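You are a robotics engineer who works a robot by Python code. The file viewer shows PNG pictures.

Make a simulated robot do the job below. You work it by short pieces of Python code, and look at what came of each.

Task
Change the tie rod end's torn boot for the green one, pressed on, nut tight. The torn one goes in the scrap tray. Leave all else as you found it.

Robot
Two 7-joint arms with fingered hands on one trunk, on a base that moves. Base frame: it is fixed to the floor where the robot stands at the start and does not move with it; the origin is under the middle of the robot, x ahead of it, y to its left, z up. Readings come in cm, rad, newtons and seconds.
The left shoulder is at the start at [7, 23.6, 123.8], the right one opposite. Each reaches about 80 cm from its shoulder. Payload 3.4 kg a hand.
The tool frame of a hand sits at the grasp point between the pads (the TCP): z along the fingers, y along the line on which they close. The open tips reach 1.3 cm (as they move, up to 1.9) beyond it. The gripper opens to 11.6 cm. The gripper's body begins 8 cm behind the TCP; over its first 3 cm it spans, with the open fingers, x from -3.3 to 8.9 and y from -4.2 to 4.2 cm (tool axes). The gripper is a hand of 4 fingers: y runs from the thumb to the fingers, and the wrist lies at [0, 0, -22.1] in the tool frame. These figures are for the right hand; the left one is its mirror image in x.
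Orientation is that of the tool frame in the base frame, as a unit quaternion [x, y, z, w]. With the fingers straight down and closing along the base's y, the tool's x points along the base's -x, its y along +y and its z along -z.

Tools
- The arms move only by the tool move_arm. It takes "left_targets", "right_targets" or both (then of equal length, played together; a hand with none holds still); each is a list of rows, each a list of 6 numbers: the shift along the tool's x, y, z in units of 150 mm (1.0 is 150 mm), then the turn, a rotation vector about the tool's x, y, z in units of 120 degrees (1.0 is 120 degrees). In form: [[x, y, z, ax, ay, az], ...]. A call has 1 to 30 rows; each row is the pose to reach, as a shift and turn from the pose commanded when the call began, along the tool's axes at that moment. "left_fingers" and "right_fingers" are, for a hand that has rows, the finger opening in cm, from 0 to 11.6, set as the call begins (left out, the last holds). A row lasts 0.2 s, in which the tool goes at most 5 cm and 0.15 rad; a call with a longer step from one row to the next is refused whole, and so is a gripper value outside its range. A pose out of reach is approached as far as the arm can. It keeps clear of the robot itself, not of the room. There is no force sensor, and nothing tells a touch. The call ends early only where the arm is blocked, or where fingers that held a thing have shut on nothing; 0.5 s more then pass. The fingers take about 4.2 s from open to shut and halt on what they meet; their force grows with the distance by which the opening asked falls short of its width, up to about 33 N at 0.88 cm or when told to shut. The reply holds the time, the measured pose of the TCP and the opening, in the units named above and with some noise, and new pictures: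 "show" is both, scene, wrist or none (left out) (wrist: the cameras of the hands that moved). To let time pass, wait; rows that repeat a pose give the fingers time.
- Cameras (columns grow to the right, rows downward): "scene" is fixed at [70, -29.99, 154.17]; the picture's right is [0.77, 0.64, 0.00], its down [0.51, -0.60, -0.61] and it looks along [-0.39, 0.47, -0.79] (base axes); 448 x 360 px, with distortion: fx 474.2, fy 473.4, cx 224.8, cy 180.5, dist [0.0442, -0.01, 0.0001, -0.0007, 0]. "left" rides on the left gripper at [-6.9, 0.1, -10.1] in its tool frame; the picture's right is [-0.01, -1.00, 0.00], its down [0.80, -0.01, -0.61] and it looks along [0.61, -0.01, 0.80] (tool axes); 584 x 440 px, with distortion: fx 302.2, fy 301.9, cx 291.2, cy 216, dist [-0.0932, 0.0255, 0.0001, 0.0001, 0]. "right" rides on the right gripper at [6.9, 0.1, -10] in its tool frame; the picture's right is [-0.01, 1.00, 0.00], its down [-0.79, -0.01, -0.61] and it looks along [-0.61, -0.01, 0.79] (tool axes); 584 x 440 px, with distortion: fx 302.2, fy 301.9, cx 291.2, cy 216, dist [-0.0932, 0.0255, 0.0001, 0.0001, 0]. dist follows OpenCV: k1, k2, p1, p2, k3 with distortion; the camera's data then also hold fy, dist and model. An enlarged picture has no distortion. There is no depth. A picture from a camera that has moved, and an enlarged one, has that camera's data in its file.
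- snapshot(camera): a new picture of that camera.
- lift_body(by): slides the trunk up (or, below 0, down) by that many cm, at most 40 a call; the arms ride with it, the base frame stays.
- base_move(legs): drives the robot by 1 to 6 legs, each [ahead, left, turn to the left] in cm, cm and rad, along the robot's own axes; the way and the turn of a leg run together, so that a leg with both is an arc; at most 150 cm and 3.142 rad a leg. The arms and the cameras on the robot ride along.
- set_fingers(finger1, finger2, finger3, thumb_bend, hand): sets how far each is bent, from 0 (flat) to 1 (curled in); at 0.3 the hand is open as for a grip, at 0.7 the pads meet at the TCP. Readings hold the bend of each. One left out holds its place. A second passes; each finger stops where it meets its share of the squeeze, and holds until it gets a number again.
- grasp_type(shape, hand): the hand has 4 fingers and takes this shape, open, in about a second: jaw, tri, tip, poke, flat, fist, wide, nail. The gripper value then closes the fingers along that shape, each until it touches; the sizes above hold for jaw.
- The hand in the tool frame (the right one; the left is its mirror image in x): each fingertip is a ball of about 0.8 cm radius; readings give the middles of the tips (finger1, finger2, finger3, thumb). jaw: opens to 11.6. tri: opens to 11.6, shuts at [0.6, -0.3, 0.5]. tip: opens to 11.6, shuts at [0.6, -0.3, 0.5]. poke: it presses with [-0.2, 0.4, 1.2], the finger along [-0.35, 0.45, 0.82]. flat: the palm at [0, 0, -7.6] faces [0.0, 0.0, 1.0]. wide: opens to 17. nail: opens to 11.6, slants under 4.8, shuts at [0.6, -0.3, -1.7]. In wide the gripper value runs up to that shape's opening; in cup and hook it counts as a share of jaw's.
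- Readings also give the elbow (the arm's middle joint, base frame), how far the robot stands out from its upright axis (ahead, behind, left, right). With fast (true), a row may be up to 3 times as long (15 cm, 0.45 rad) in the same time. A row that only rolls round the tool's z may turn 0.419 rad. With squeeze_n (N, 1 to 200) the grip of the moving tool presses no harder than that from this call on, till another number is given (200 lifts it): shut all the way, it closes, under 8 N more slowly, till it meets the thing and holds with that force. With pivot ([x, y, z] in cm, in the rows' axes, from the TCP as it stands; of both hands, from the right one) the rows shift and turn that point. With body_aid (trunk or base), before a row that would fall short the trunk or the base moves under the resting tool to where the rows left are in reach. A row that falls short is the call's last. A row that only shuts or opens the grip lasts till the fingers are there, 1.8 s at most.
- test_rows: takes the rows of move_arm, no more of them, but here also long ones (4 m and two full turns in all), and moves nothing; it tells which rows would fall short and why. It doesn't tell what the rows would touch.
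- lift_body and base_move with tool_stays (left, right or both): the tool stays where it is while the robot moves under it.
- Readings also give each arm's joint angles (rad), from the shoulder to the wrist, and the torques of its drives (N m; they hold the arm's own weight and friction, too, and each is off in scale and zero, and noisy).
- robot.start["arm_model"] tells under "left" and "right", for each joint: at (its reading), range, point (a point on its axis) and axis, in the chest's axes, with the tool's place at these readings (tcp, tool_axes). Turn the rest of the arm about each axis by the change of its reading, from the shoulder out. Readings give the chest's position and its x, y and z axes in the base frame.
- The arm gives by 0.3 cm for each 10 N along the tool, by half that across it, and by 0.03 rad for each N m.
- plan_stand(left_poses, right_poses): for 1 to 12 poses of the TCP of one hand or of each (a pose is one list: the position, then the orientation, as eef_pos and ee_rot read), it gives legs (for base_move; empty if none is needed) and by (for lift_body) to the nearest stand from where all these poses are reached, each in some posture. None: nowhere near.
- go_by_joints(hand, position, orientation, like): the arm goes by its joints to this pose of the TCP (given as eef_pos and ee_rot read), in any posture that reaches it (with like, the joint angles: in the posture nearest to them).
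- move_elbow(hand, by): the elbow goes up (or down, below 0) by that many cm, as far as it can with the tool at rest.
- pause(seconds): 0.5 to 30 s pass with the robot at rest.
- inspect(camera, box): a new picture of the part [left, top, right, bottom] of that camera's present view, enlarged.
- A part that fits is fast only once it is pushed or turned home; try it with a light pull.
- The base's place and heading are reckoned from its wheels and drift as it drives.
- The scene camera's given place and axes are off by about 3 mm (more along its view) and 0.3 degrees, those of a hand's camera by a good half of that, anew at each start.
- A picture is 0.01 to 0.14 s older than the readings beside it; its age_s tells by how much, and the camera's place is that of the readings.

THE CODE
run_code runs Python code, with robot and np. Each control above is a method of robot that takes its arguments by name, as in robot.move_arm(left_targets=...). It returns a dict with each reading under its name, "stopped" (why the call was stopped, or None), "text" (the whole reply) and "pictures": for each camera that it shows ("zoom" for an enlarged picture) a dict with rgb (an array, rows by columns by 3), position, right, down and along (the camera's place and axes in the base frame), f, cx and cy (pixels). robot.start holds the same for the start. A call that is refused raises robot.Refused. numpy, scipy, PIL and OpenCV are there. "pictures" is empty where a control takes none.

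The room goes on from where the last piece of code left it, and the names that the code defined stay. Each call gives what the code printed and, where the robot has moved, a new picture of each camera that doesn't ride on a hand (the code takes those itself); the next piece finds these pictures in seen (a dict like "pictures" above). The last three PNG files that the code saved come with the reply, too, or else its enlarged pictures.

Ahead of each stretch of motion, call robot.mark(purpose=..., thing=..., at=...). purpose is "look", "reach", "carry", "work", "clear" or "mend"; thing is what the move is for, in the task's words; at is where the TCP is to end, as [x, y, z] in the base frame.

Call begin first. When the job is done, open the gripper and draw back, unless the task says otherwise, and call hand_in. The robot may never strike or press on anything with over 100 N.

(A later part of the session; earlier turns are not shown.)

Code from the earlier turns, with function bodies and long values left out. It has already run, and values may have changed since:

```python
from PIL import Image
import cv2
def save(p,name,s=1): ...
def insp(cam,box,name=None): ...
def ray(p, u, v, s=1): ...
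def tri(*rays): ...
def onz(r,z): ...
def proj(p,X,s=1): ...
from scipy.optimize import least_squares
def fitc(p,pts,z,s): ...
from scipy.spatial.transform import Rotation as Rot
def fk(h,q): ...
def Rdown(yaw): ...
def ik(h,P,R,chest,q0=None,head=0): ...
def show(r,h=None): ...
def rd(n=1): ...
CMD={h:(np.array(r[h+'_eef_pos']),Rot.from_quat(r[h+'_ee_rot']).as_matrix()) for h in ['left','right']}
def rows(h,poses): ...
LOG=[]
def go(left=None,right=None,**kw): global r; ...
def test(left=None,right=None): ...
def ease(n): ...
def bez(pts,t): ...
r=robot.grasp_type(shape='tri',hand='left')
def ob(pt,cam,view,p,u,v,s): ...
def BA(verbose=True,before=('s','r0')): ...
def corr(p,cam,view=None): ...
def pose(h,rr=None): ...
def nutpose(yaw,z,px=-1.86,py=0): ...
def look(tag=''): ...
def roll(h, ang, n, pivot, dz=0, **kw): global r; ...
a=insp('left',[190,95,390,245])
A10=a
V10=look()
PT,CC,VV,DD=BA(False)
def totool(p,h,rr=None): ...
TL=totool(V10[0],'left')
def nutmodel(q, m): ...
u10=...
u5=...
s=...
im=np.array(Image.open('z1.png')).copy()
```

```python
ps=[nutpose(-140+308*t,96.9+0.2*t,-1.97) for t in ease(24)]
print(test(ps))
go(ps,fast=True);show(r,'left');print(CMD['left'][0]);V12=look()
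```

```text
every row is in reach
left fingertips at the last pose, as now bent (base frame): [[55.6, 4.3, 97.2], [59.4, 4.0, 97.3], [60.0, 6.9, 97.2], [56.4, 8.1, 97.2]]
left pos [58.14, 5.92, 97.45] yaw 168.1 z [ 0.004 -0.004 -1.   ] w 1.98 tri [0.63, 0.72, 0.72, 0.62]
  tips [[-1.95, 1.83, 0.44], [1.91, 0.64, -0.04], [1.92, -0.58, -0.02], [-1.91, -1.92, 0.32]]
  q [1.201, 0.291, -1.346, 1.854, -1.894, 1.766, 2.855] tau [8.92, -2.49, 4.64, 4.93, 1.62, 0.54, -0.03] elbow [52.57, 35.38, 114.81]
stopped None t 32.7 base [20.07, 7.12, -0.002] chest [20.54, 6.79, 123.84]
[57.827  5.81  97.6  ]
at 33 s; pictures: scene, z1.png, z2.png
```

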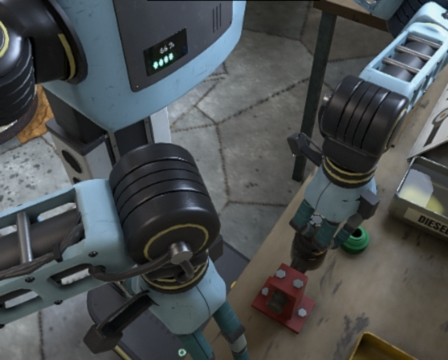

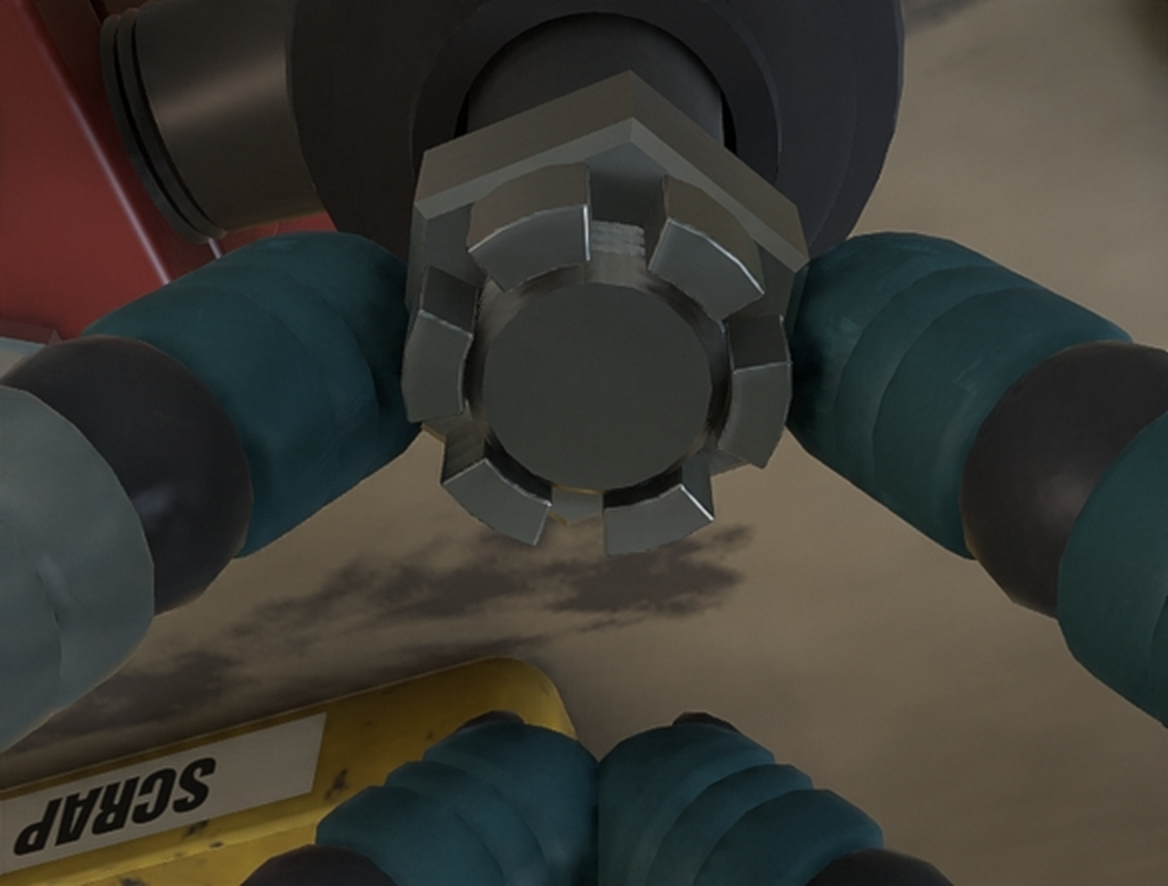

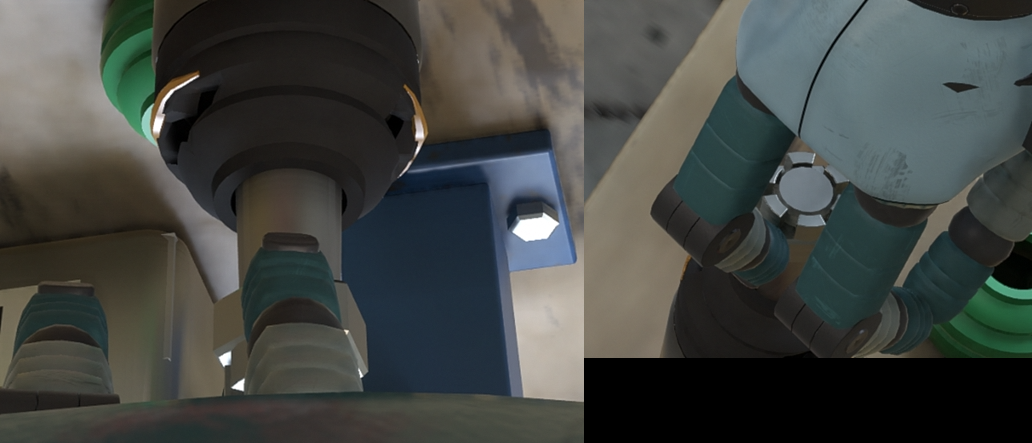

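```python
def jac(h,q):
    p0,R0_,_=fk(h,q);J=[]
    for i in range(7):
        d=np.array(q,float);d[i]+=1e-5;p,R,_=fk(h,d);J.append(np.r_[(p-p0)/100,Rot.from_matrix(R@R0_.T).as_rotvec()]/1e-5)
    return np.array(J)
def force(h,r1,r0):
    # the force that the hand puts on the world, r1 against r0
    J=jac(h,r1[h+'_joint angles']);dt=np.array(r1[h+'_joint torques'])-r0[h+'_joint torques'];w=1/np.array([.5,.5,.3,.3,.1,.1,.1])
    return np.linalg.lstsq(J[:,:3]*w[:,None],dt*w,rcond=None)[0]
r12=r
go([nutpose(168,97.25,-2.1),nutpose(168,97.4,-2.2)]);show(r,'left');print(CMD['left'][0],force('left',r,r12));V13=look()
```

```text
left pos [58.23, 5.79, 97.51] yaw 167.9 z [ 0.004 -0.002 -1.   ] w 1.97 tri [0.63, 0.72, 0.72, 0.62]
  tips [[-1.95, 1.83, 0.44], [1.91, 0.64, -0.04], [1.92, -0.58, -0.02], [-1.91, -1.92, 0.32]]
  q [1.204, 0.288, -1.344, 1.843, -1.892, 1.768, 2.848] tau [12.36, -2.78, 7.09, 4.1, 0.82, -0.09, -0.06] elbow [52.43, 35.5, 114.75]
stopped None t 33.5 base [20.07, 7.12, -0.002] chest [20.4, 6.85, 123.72]
[58.052  5.763 97.9  ] [ 4.307 -2.331  5.09 ]
at 34 s; pictures: scene, z1.png, z2.png
```

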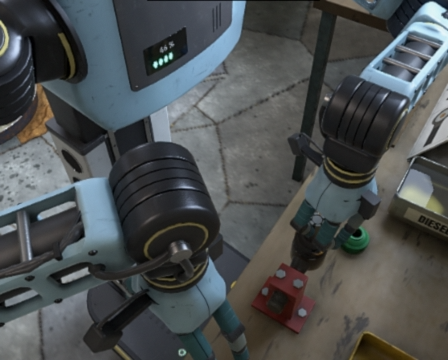

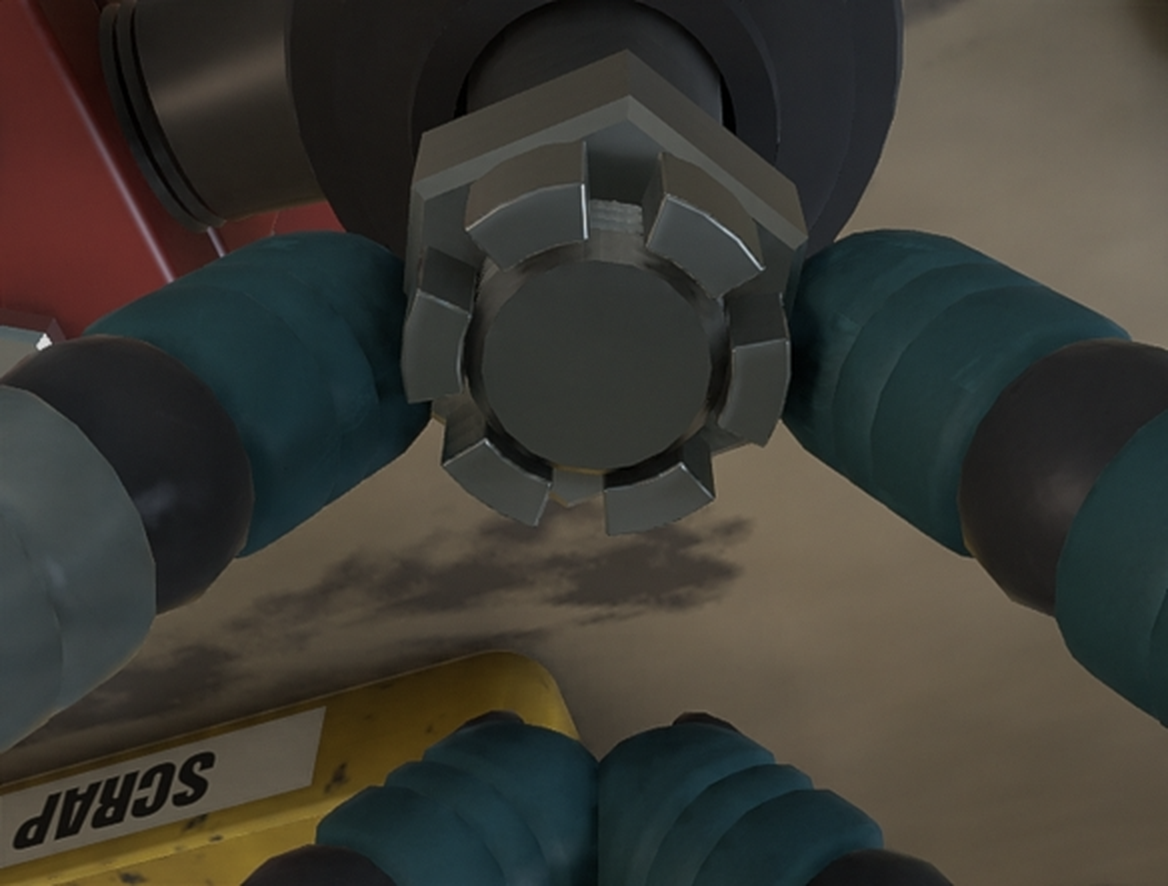

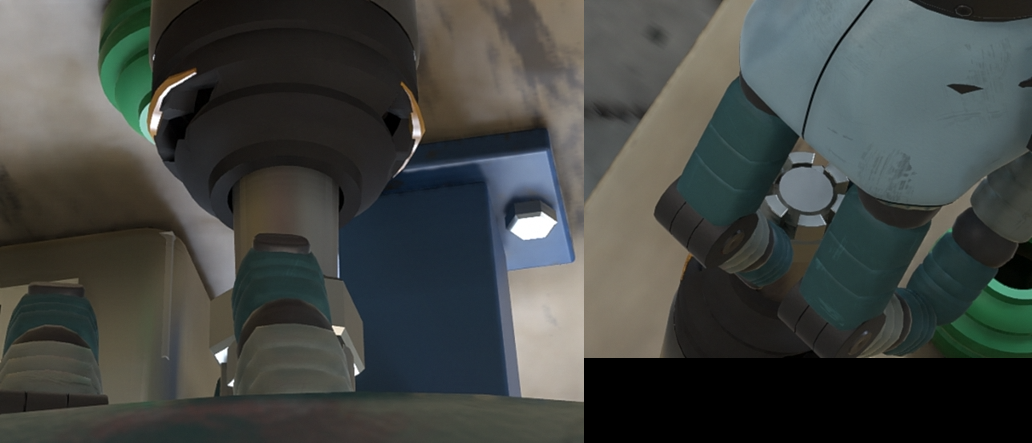

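```python
def back(y0,y1,z0,z1,px0,px=-1.82,n=20):
    ps=[nutpose(y0,z0,px0),nutpose(y0,z0,(px0+px)/2),nutpose(y0,z0,px)]+[nutpose(y0+(y1-y0)*t,z0+(z1-z0)*t,px) for t in ease(n)]
    return ps
go([nutpose(168,97.15,-2.1)],left_fingers=3.8);print(r['left_width'],r['left_fingertips'],r['clock'])
go([nutpose(168-309*t,97.15-0.05*t,-1.82-0.28*max(0,1-8*t)) for t in ease(20)],fast=True)
show(r,'left');print(CMD['left'][0]);V14=look();r14=r
```

```text
3.41 [[-1.96, 2.61, 0.53], [1.85, 1.66, 0.13], [1.88, -1.53, 0.17], [-1.94, -2.7, 0.56]] 34.3
left pos [57.31, 7.42, 97.5] yaw -140.8 z [-0.     0.006 -1.   ] w 3.88 tri [0.57, 0.57, 0.57, 0.57]
  tips [[-1.88, 2.66, 0.4], [1.88, 2.55, 0.39], [1.93, -2.71, 0.5], [-1.94, -2.7, 0.56]]
  q [1.484, 0.367, -1.613, 1.908, -1.672, 1.534, -2.48] tau [10.76, -1.02, 5.47, 1.56, 0.12, -0.02, -0.1] elbow [53.77, 37.86, 121.45]
stopped None t 38.9 base [20.07, 7.12, -0.002] chest [20.36, 6.88, 123.69]
[57.314  7.365 97.6  ]
at 39 s; pictures: scene, z1.png, z2.png
```

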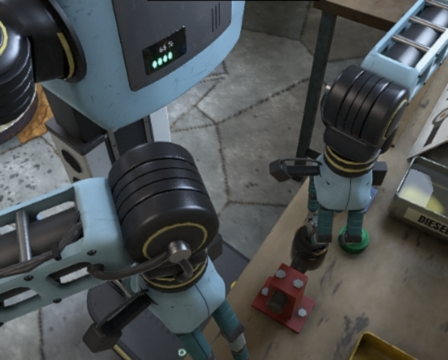

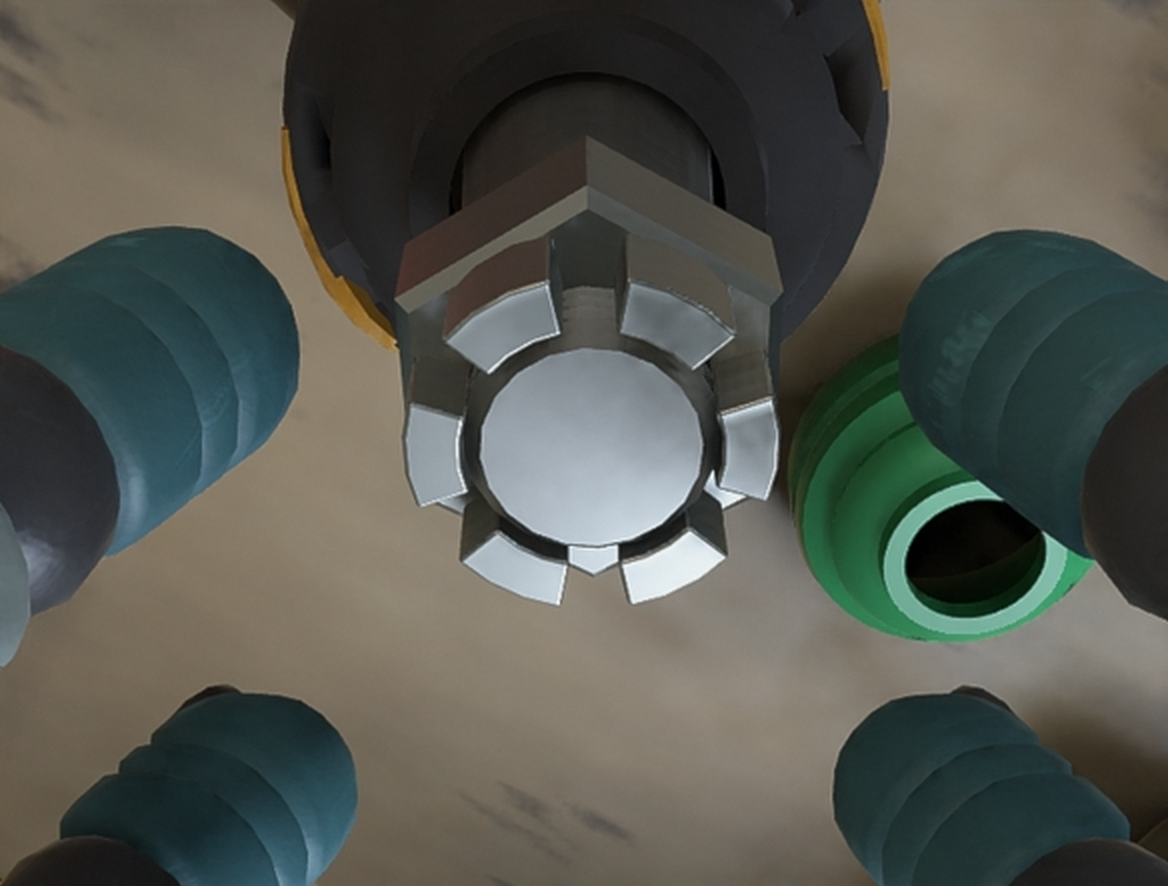

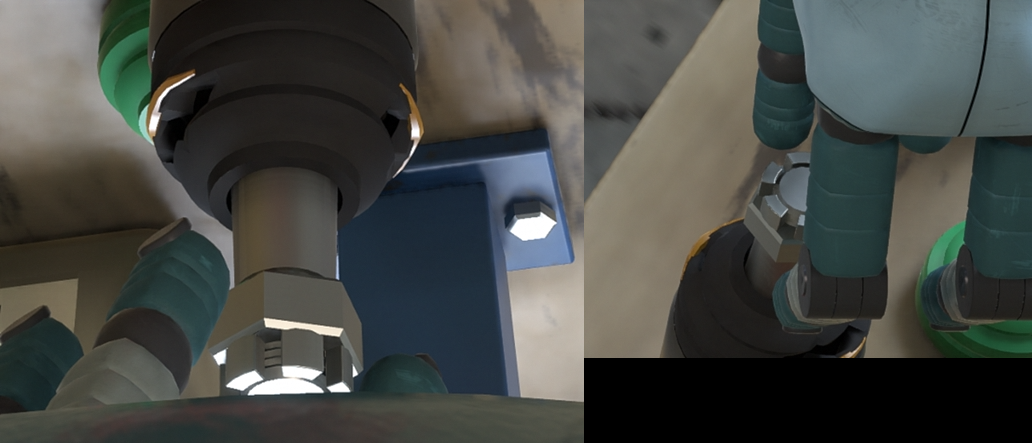

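```python
go([CMD['left']],left_fingers=1.2,squeeze_n=6);print(r['left_width'],r['left_fingertips'],r['clock'],force('left',r,r14))
a=insp('left',[190,95,390,245]);save(a,'z3.png',1)
ps=[nutpose(-141+309*t,97.1+0.25*t,-1.82) for t in ease(24)]
go(ps,fast=True);show(r,'left');print(CMD['left'][0]);V15=look()
r168=[x for x in LOG if abs(x['clock']-22.0)<.2][0];print(force('left',r,r168),force('left',r12,r168))
```

```text
2.19 [[-1.87, 1.95, 0.48], [1.93, 1.12, 0.13], [1.9, -0.99, 0.27], [-1.95, -1.86, 0.41]] 40.1 [1.053 1.015 1.654]
left pos [57.82, 5.84, 97.71] yaw 168.4 z [-0.002 -0.002 -1.   ] w 1.74 tri [0.63, 0.7, 0.71, 0.64]
  tips [[-1.83, 1.79, 0.4], [1.93, 0.9, 0.18], [1.95, -0.84, 0.12], [-1.8, -1.81, 0.53]]
  q [1.213, 0.291, -1.349, 1.854, -1.874, 1.768, 2.864] tau [9.59, -1.97, 5.39, 3.41, 0.68, -0.05, 0.01] elbow [52.66, 35.47, 114.77]
stopped None t 45.5 base [20.07, 7.12, -0.002] chest [20.39, 6.87, 123.82]
[57.68   5.842 97.85 ]
[-2.544 -0.088 -0.599] [-7.394  2.132  1.016]
at 46 s; pictures: scene, z3.png, z1.png, z2.png
```

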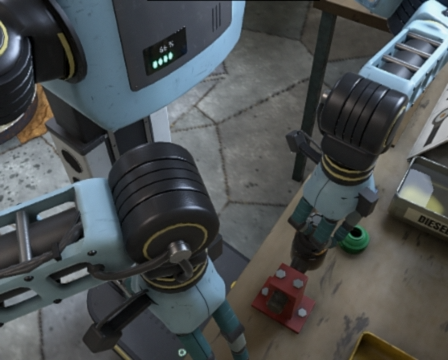

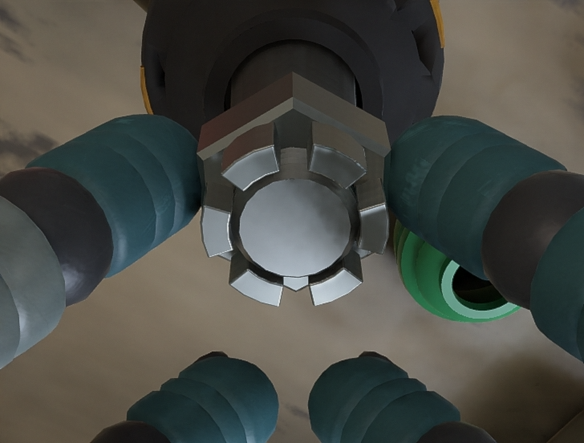

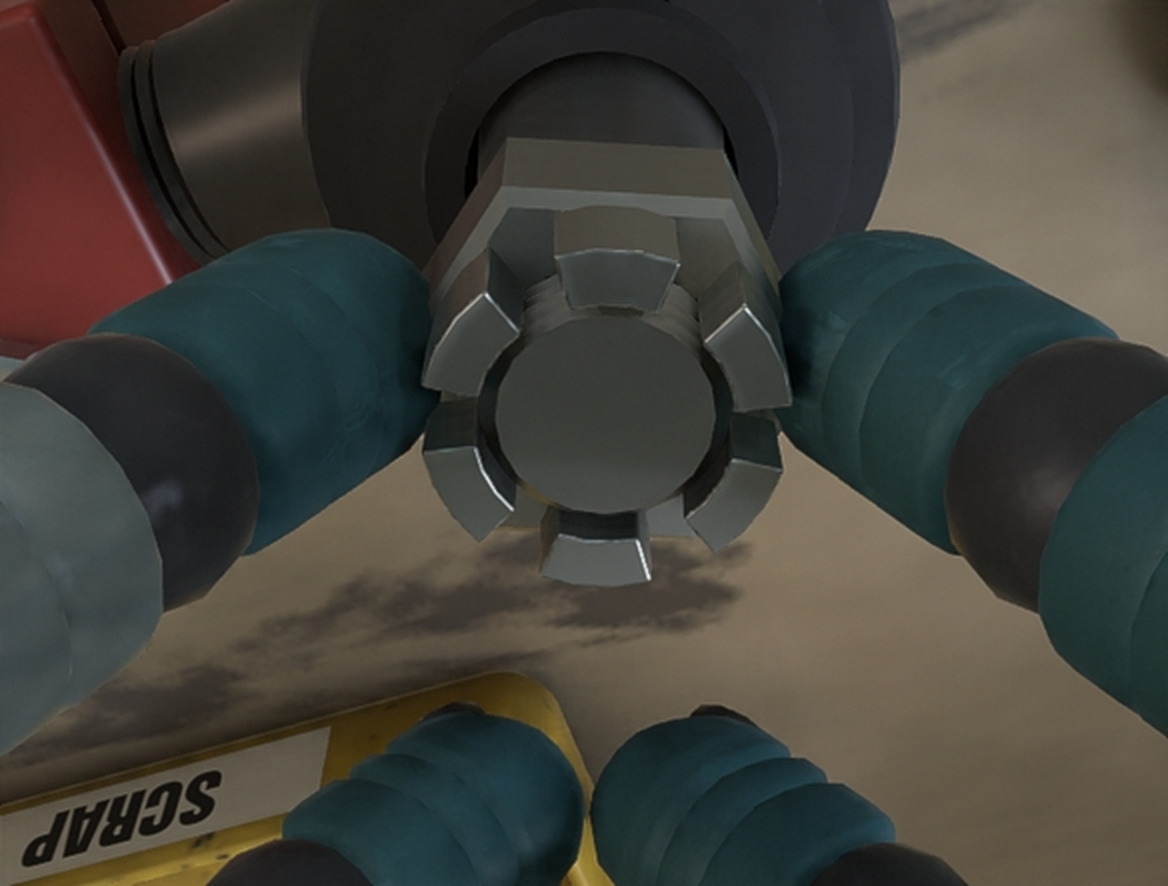

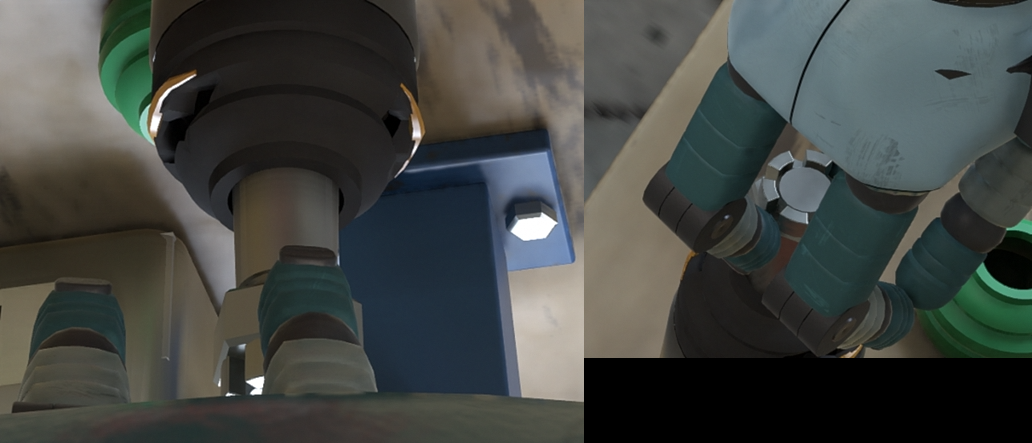

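```python
r15=r
go([nutpose(168,97.5,-1.82),nutpose(168,97.65,-1.8)]);show(r,'left');print(CMD['left'][0],force('left',r,r15));V16=look()
```

```text
left pos [57.79, 5.99, 98.02] yaw 168.1 z [-0.002 -0.002 -1.   ] w 1.74 tri [0.63, 0.7, 0.71, 0.63]
  tips [[-1.92, 1.78, 0.52], [1.93, 0.9, 0.18], [1.95, -0.84, 0.12], [-1.8, -1.81, 0.53]]
  q [1.216, 0.29, -1.346, 1.855, -1.869, 1.772, 2.861] tau [12.41, -3.5, 7.07, 3.68, 0.51, -0.47, -0.04] elbow [52.76, 35.7, 114.78]
stopped None t 46.4 base [20.07, 7.12, -0.002] chest [20.38, 6.92, 123.81]
[57.661  5.846 98.15 ] [ 0.966 -1.878  5.321]
at 46 s; pictures: scene, z1.png, z2.png
```

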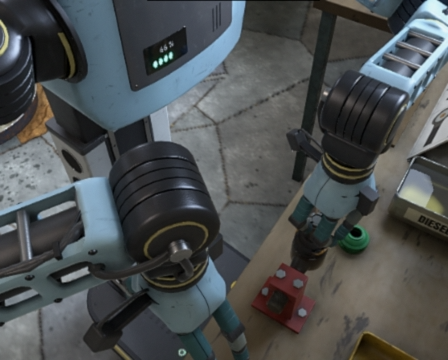

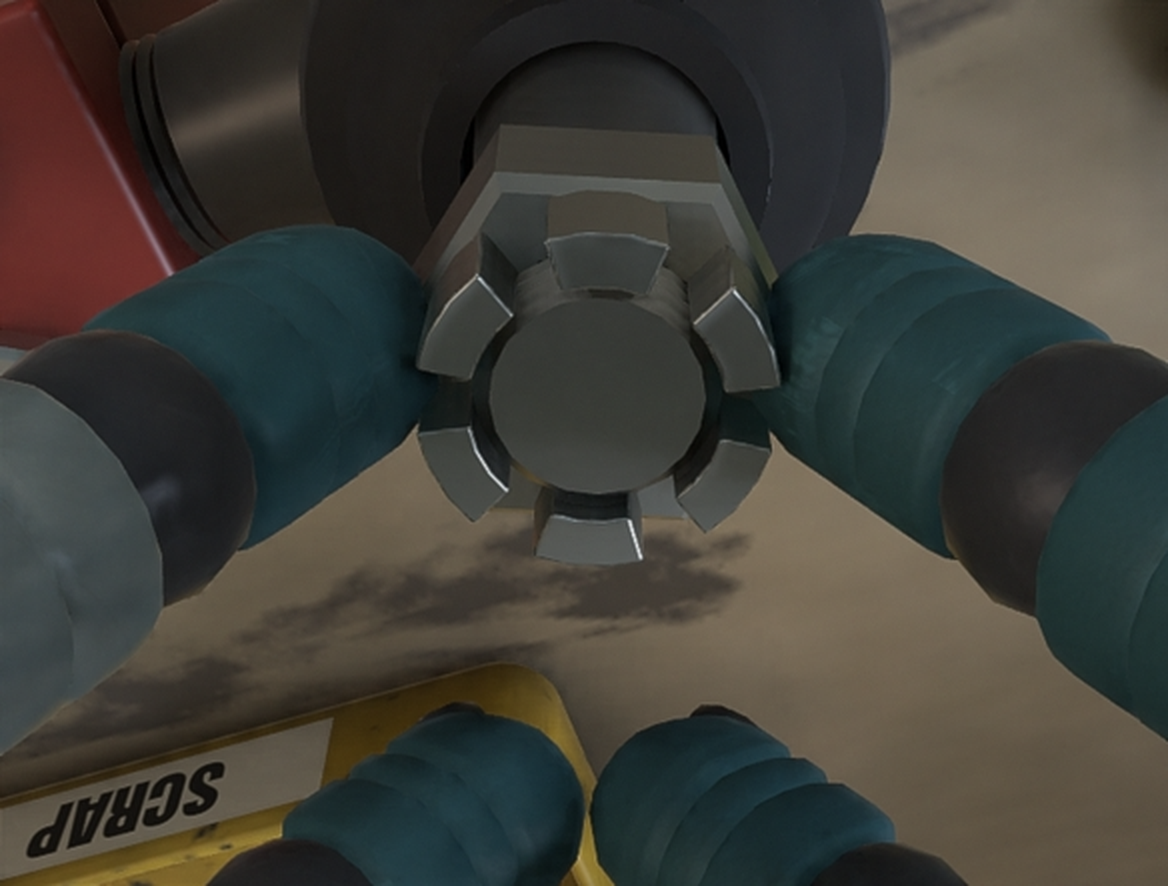

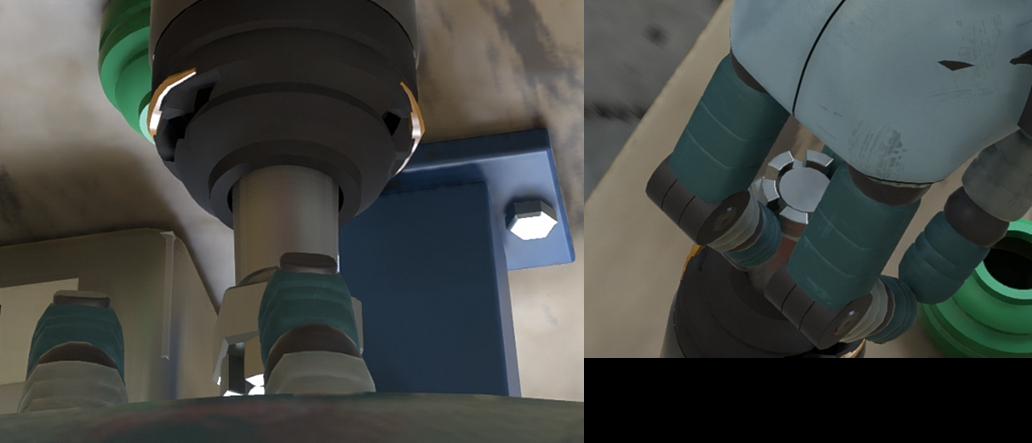

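```python
def cyc(y_now,z_now,y0,y1,z,sq=10,lift=0.25,px=-1.78):
    go([nutpose(y_now,z_now,px-0.1)],left_fingers=3.8)
    go([nutpose(y_now+(y0-y_now)*t,z_now+(z-z_now)*t,px-0.1*max(0,1-8*t)) for t in ease(20)],fast=True)
    assert r['stopped'] is None
    a=insp('left',[190,95,390,245]);b=insp('right',[265,310,325,356]);Image.fromarray(np.hstack([a['rgb'],b['rgb']])).save('z3.png');print('q7',r['left_joint angles'][6])
    go([CMD['left']],left_fingers=1.2,squeeze_n=sq)
    dz=0.15*(y1-y0)/360
    go([nutpose(y0+(y1-y0)*t,z+dz*t+lift*max(0,(t-0.7)/0.3),px) for t in ease(24)],fast=True)
    show(r,'left');print(CMD['left'][0],force('left',r,r168))
cyc(168,97.45,-165,172,97.22);V17=look()
```

```text
q7 -2.902
left pos [57.52, 6.08, 97.82] yaw 172.0 z [-0.008  0.001 -1.   ] w 1.75 tri [0.63, 0.72, 0.71, 0.63]
  tips [[-1.86, 1.75, 0.51], [1.94, 0.52, 0.18], [1.94, -0.66, 0.06], [-1.91, -1.82, 0.39]]
  q [1.21, 0.293, -1.346, 1.859, -1.871, 1.775, 2.929] tau [13.56, -2.48, 8.48, 2.16, -0.75, -0.66, 0.02] elbow [52.47, 35.88, 114.9]
stopped None t 58.6 base [20.07, 7.12, -0.002] chest [20.23, 6.93, 123.8]
[57.663  5.972 98.11 ] [ 4.359 -2.461  5.307]
at 59 s; pictures: scene, z3.png, z1.png, z2.png
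```

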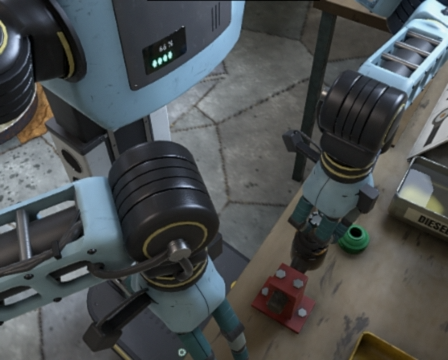

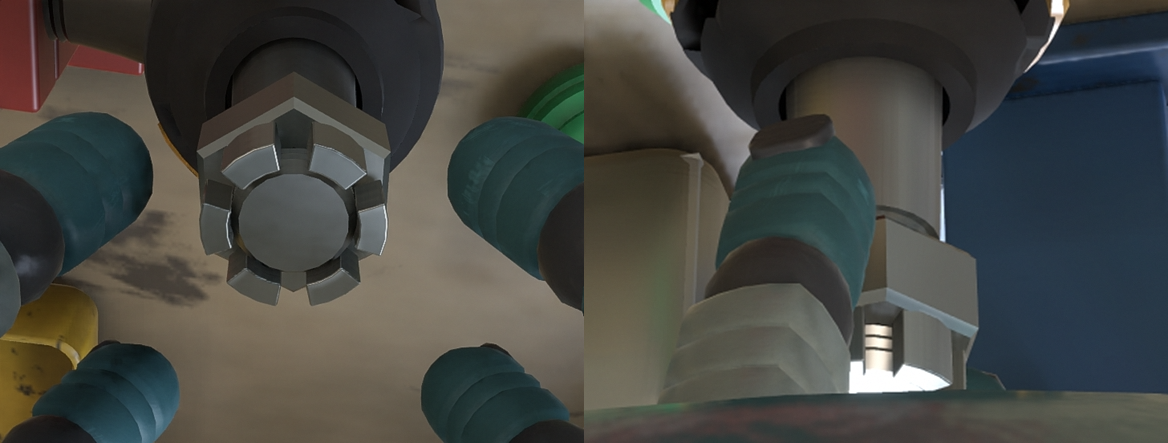

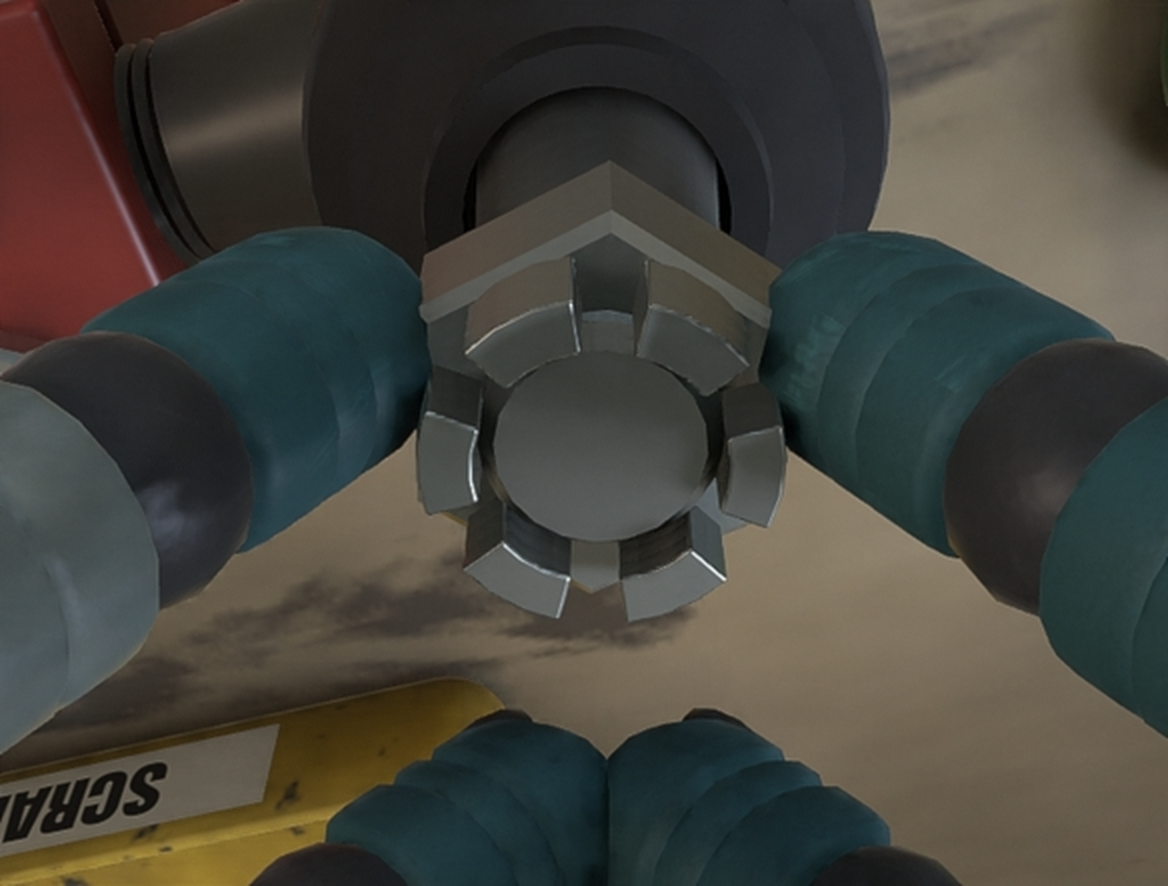

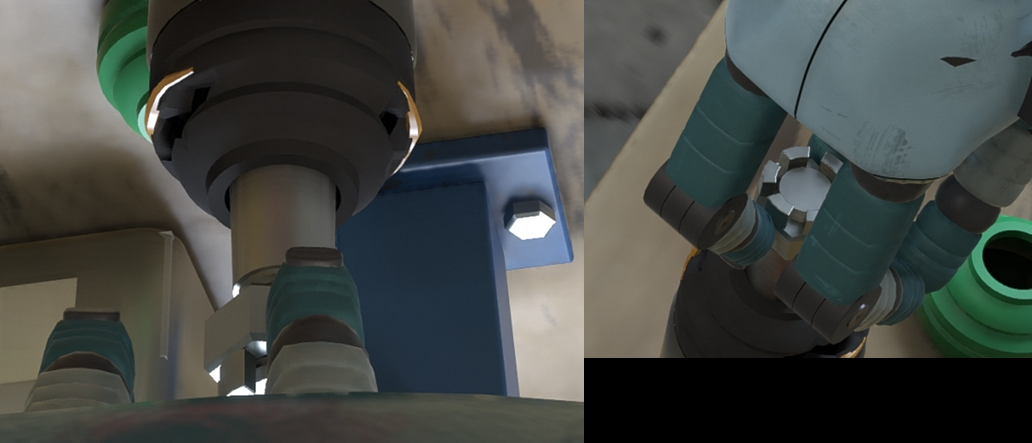

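```python
cyc(172,97.45,-168,172,97.36,px=-1.81);V18=look()
```

```text
q7 -2.96
left pos [57.83, 6.04, 98.15] yaw 171.9 z [ 0. -0. -1.] w 1.85 tri [0.63, 0.72, 0.72, 0.63]
  tips [[-1.91, 1.72, 0.5], [1.88, 0.73, 0.03], [1.87, -0.64, 0.01], [-1.86, -1.74, 0.36]]
  q [1.236, 0.298, -1.363, 1.861, -1.854, 1.758, 2.934] tau [11.38, -1.72, 6.62, 3.05, 0.12, 0.02, -0.01] elbow [52.68, 36.05, 115.42]
stopped None t 70.4 base [20.07, 7.12, -0.002] chest [20.33, 6.79, 123.87]
[57.692  5.968 98.252] [-0.053  0.371  2.606]
at 70 s; pictures: scene, z3.png, z1.png, z2.png
```

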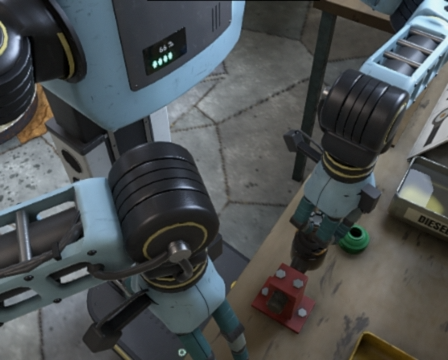

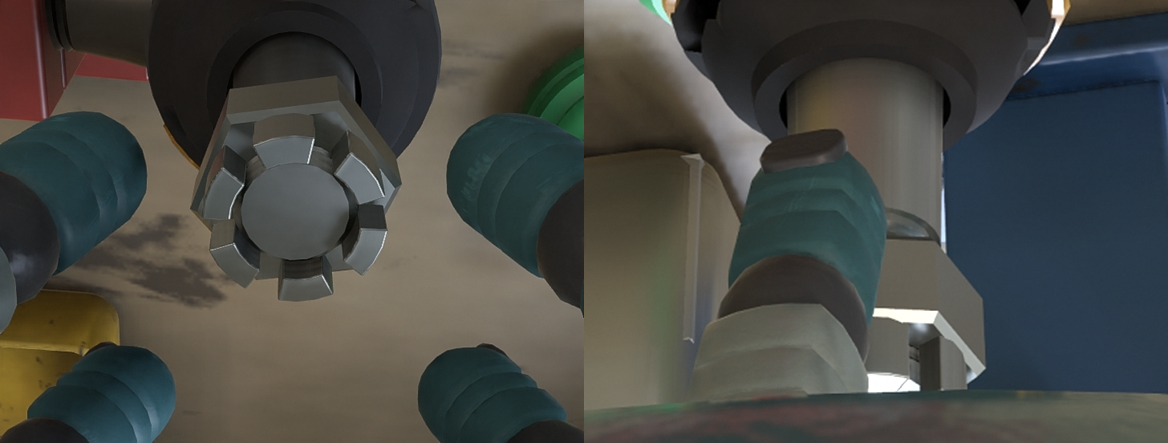

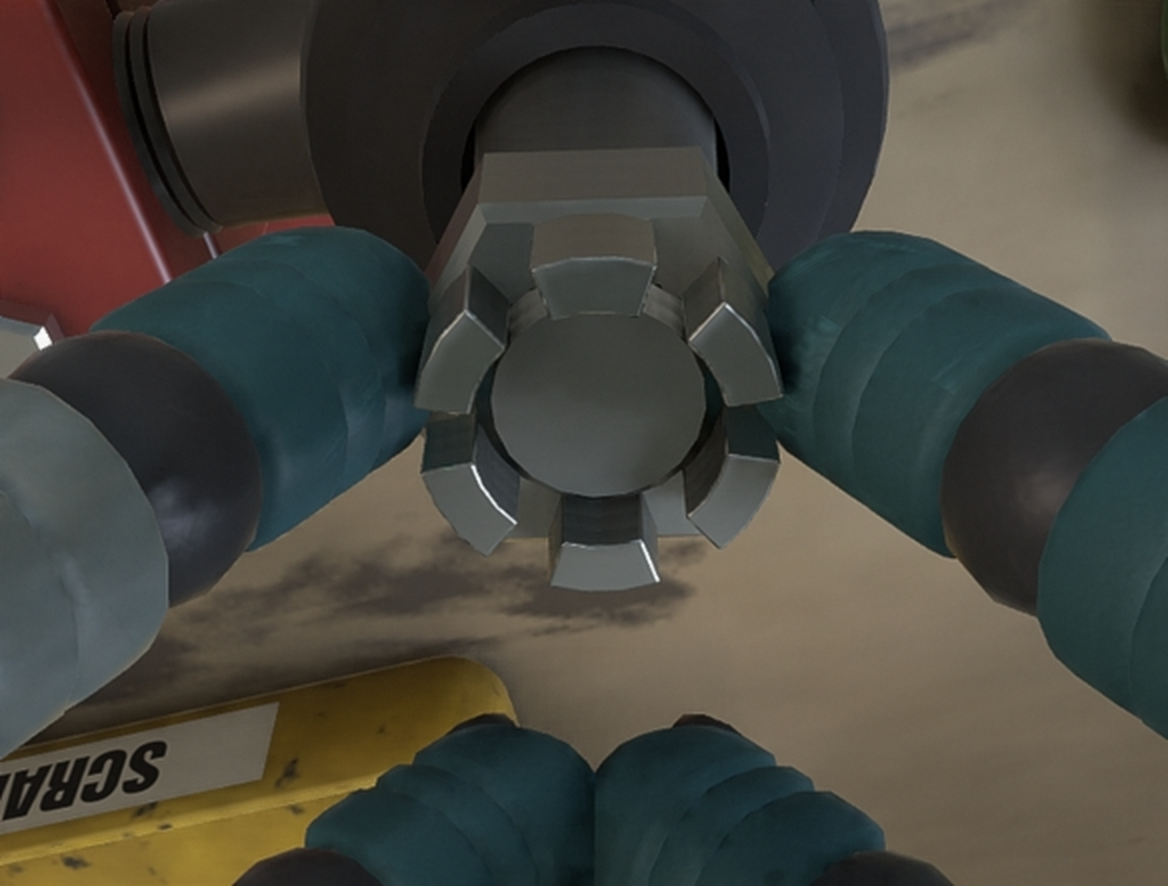

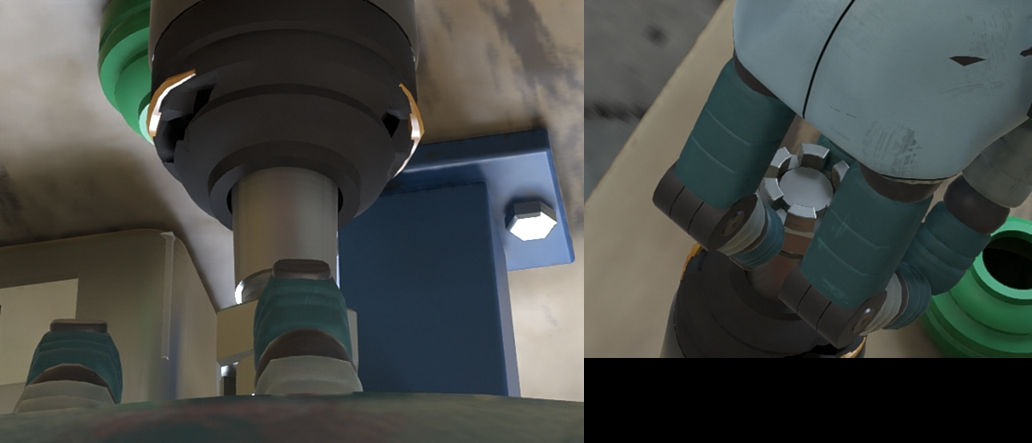

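```python
cyc(172,97.65,-168,172,97.48,px=-1.80);V19=look()
```

```text
q7 -2.964
left pos [57.62, 6.03, 98.43] yaw 172.1 z [-0.008  0.003 -1.   ] w 1.96 tri [0.63, 0.71, 0.71, 0.62]
  tips [[-1.87, 1.8, 0.42], [2.0, 0.8, 0.09], [1.86, -0.69, 0.18], [-1.78, -1.9, 0.4]]
  q [1.241, 0.297, -1.358, 1.857, -1.841, 1.763, 2.936] tau [11.41, -2.26, 5.39, 2.73, 0.27, 0.13, -0.08] elbow [52.86, 35.84, 115.43]
stopped None t 82.5 base [20.07, 7.12, -0.002] chest [20.36, 6.84, 123.69]
[57.682  5.969 98.372] [-0.688  0.749  0.18 ]
at 83 s; pictures: scene, z3.png, z1.png, z2.png
```

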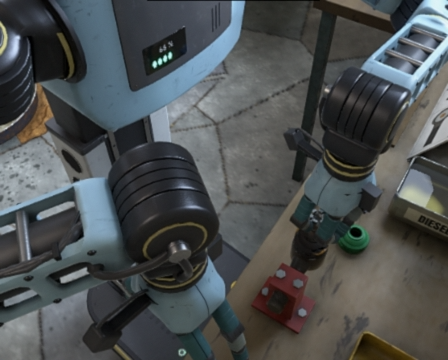

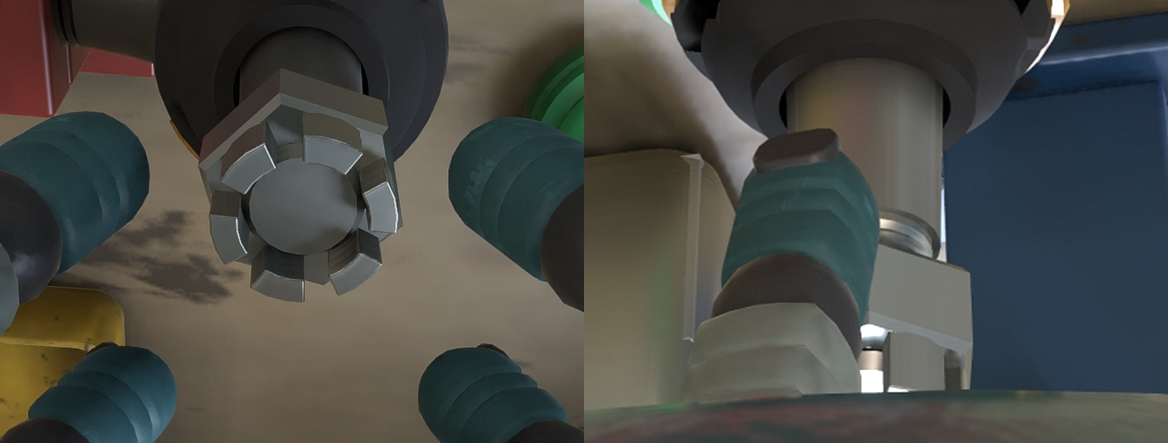

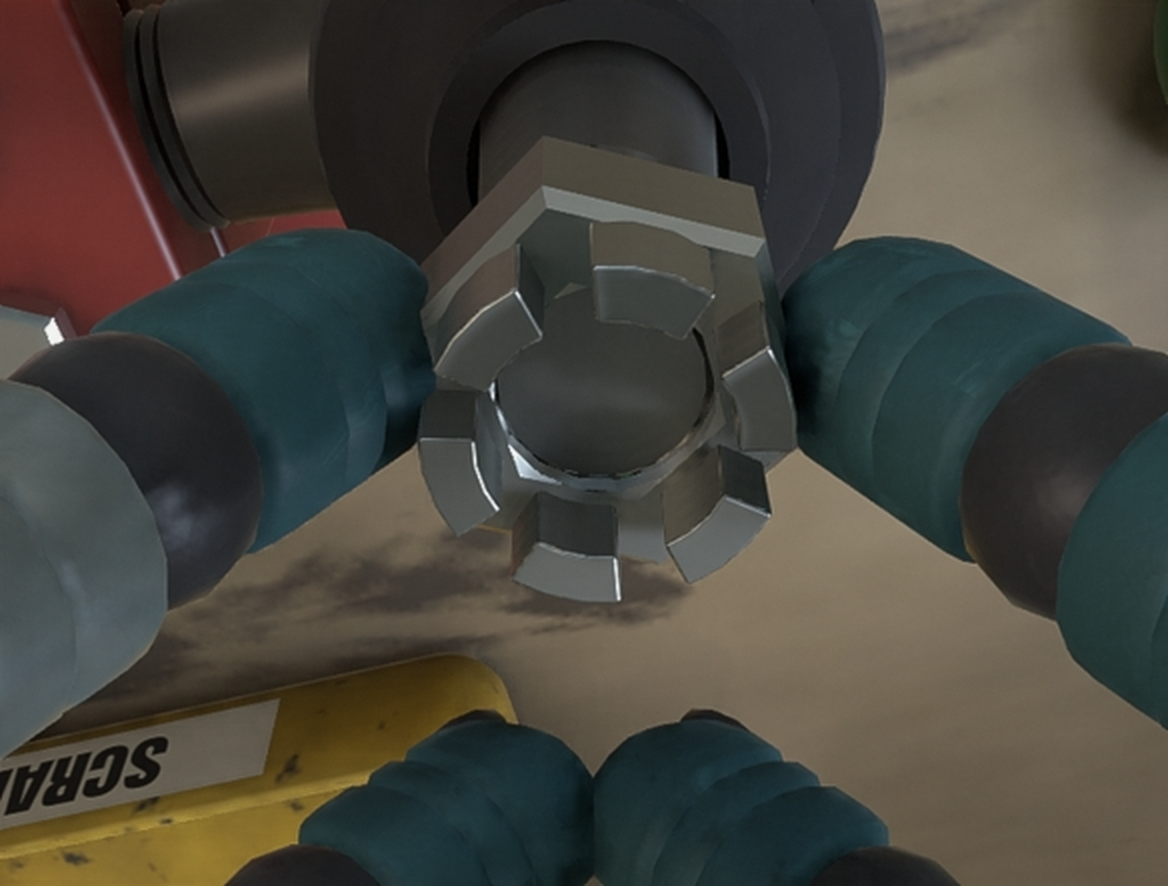

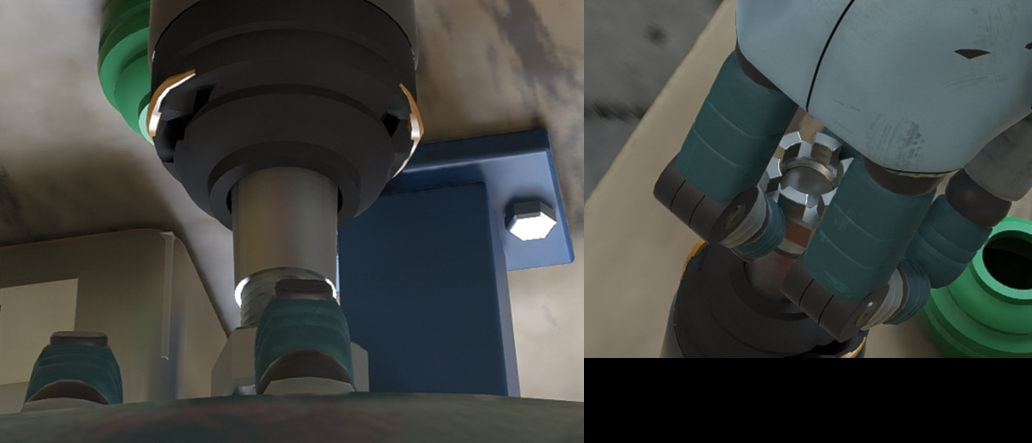

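```python
def nutfit(u,a0,extra=None):
    u=np.array(u,float)
    s=least_squares(lambda x:(proj(TL,nutmodel(x,NMf)[:12],2)-u).ravel(),[-1.9,0,.4,a0,0,0]);return s.x,np.abs(s.fun).max()
NMf=[1.116,18.1,1.14,.40]
print(nutfit([(436,372),(517,291),(594,266),(714,297),(769,347),(791,453),(771,513),(690,584),(619,600),(513,576),(459,536),(420,438)],-15))
r19=r
robot.mark(purpose='carry',thing='nut: lift it off and hold it aside',at=[55.0,37.0,105.0])
go([nutpose(172,97.872+dz,-1.80) for dz in [.3,.7,1.2,1.8,2.5,3.2]],squeeze_n=7);show(r,'left');V20=look()
```

```text
(array([ -1.815,  -0.127,   0.457, -16.48 ,  -0.065,   0.145]), np.float64(2.417952448676317))
left pos [57.79, 6.17, 101.54] yaw 171.9 z [-0.008  0.001 -1.   ] w 2.18 tri [0.63, 0.67, 0.67, 0.62]
  tips [[-1.87, 1.8, 0.42], [1.91, 1.37, 0.29], [1.85, -1.44, 0.24], [-1.81, -1.9, 0.42]]
  q [1.288, 0.286, -1.307, 1.864, -1.78, 1.817, 2.95] tau [11.4, -2.03, 5.57, 1.98, 0.24, 0.06, -0.04] elbow [53.52, 35.48, 116.97]
stopped None t 84.2 base [20.07, 7.12, -0.002] chest [20.34, 6.86, 123.69]
at 84 s; pictures: scene, z1.png, z2.png
```

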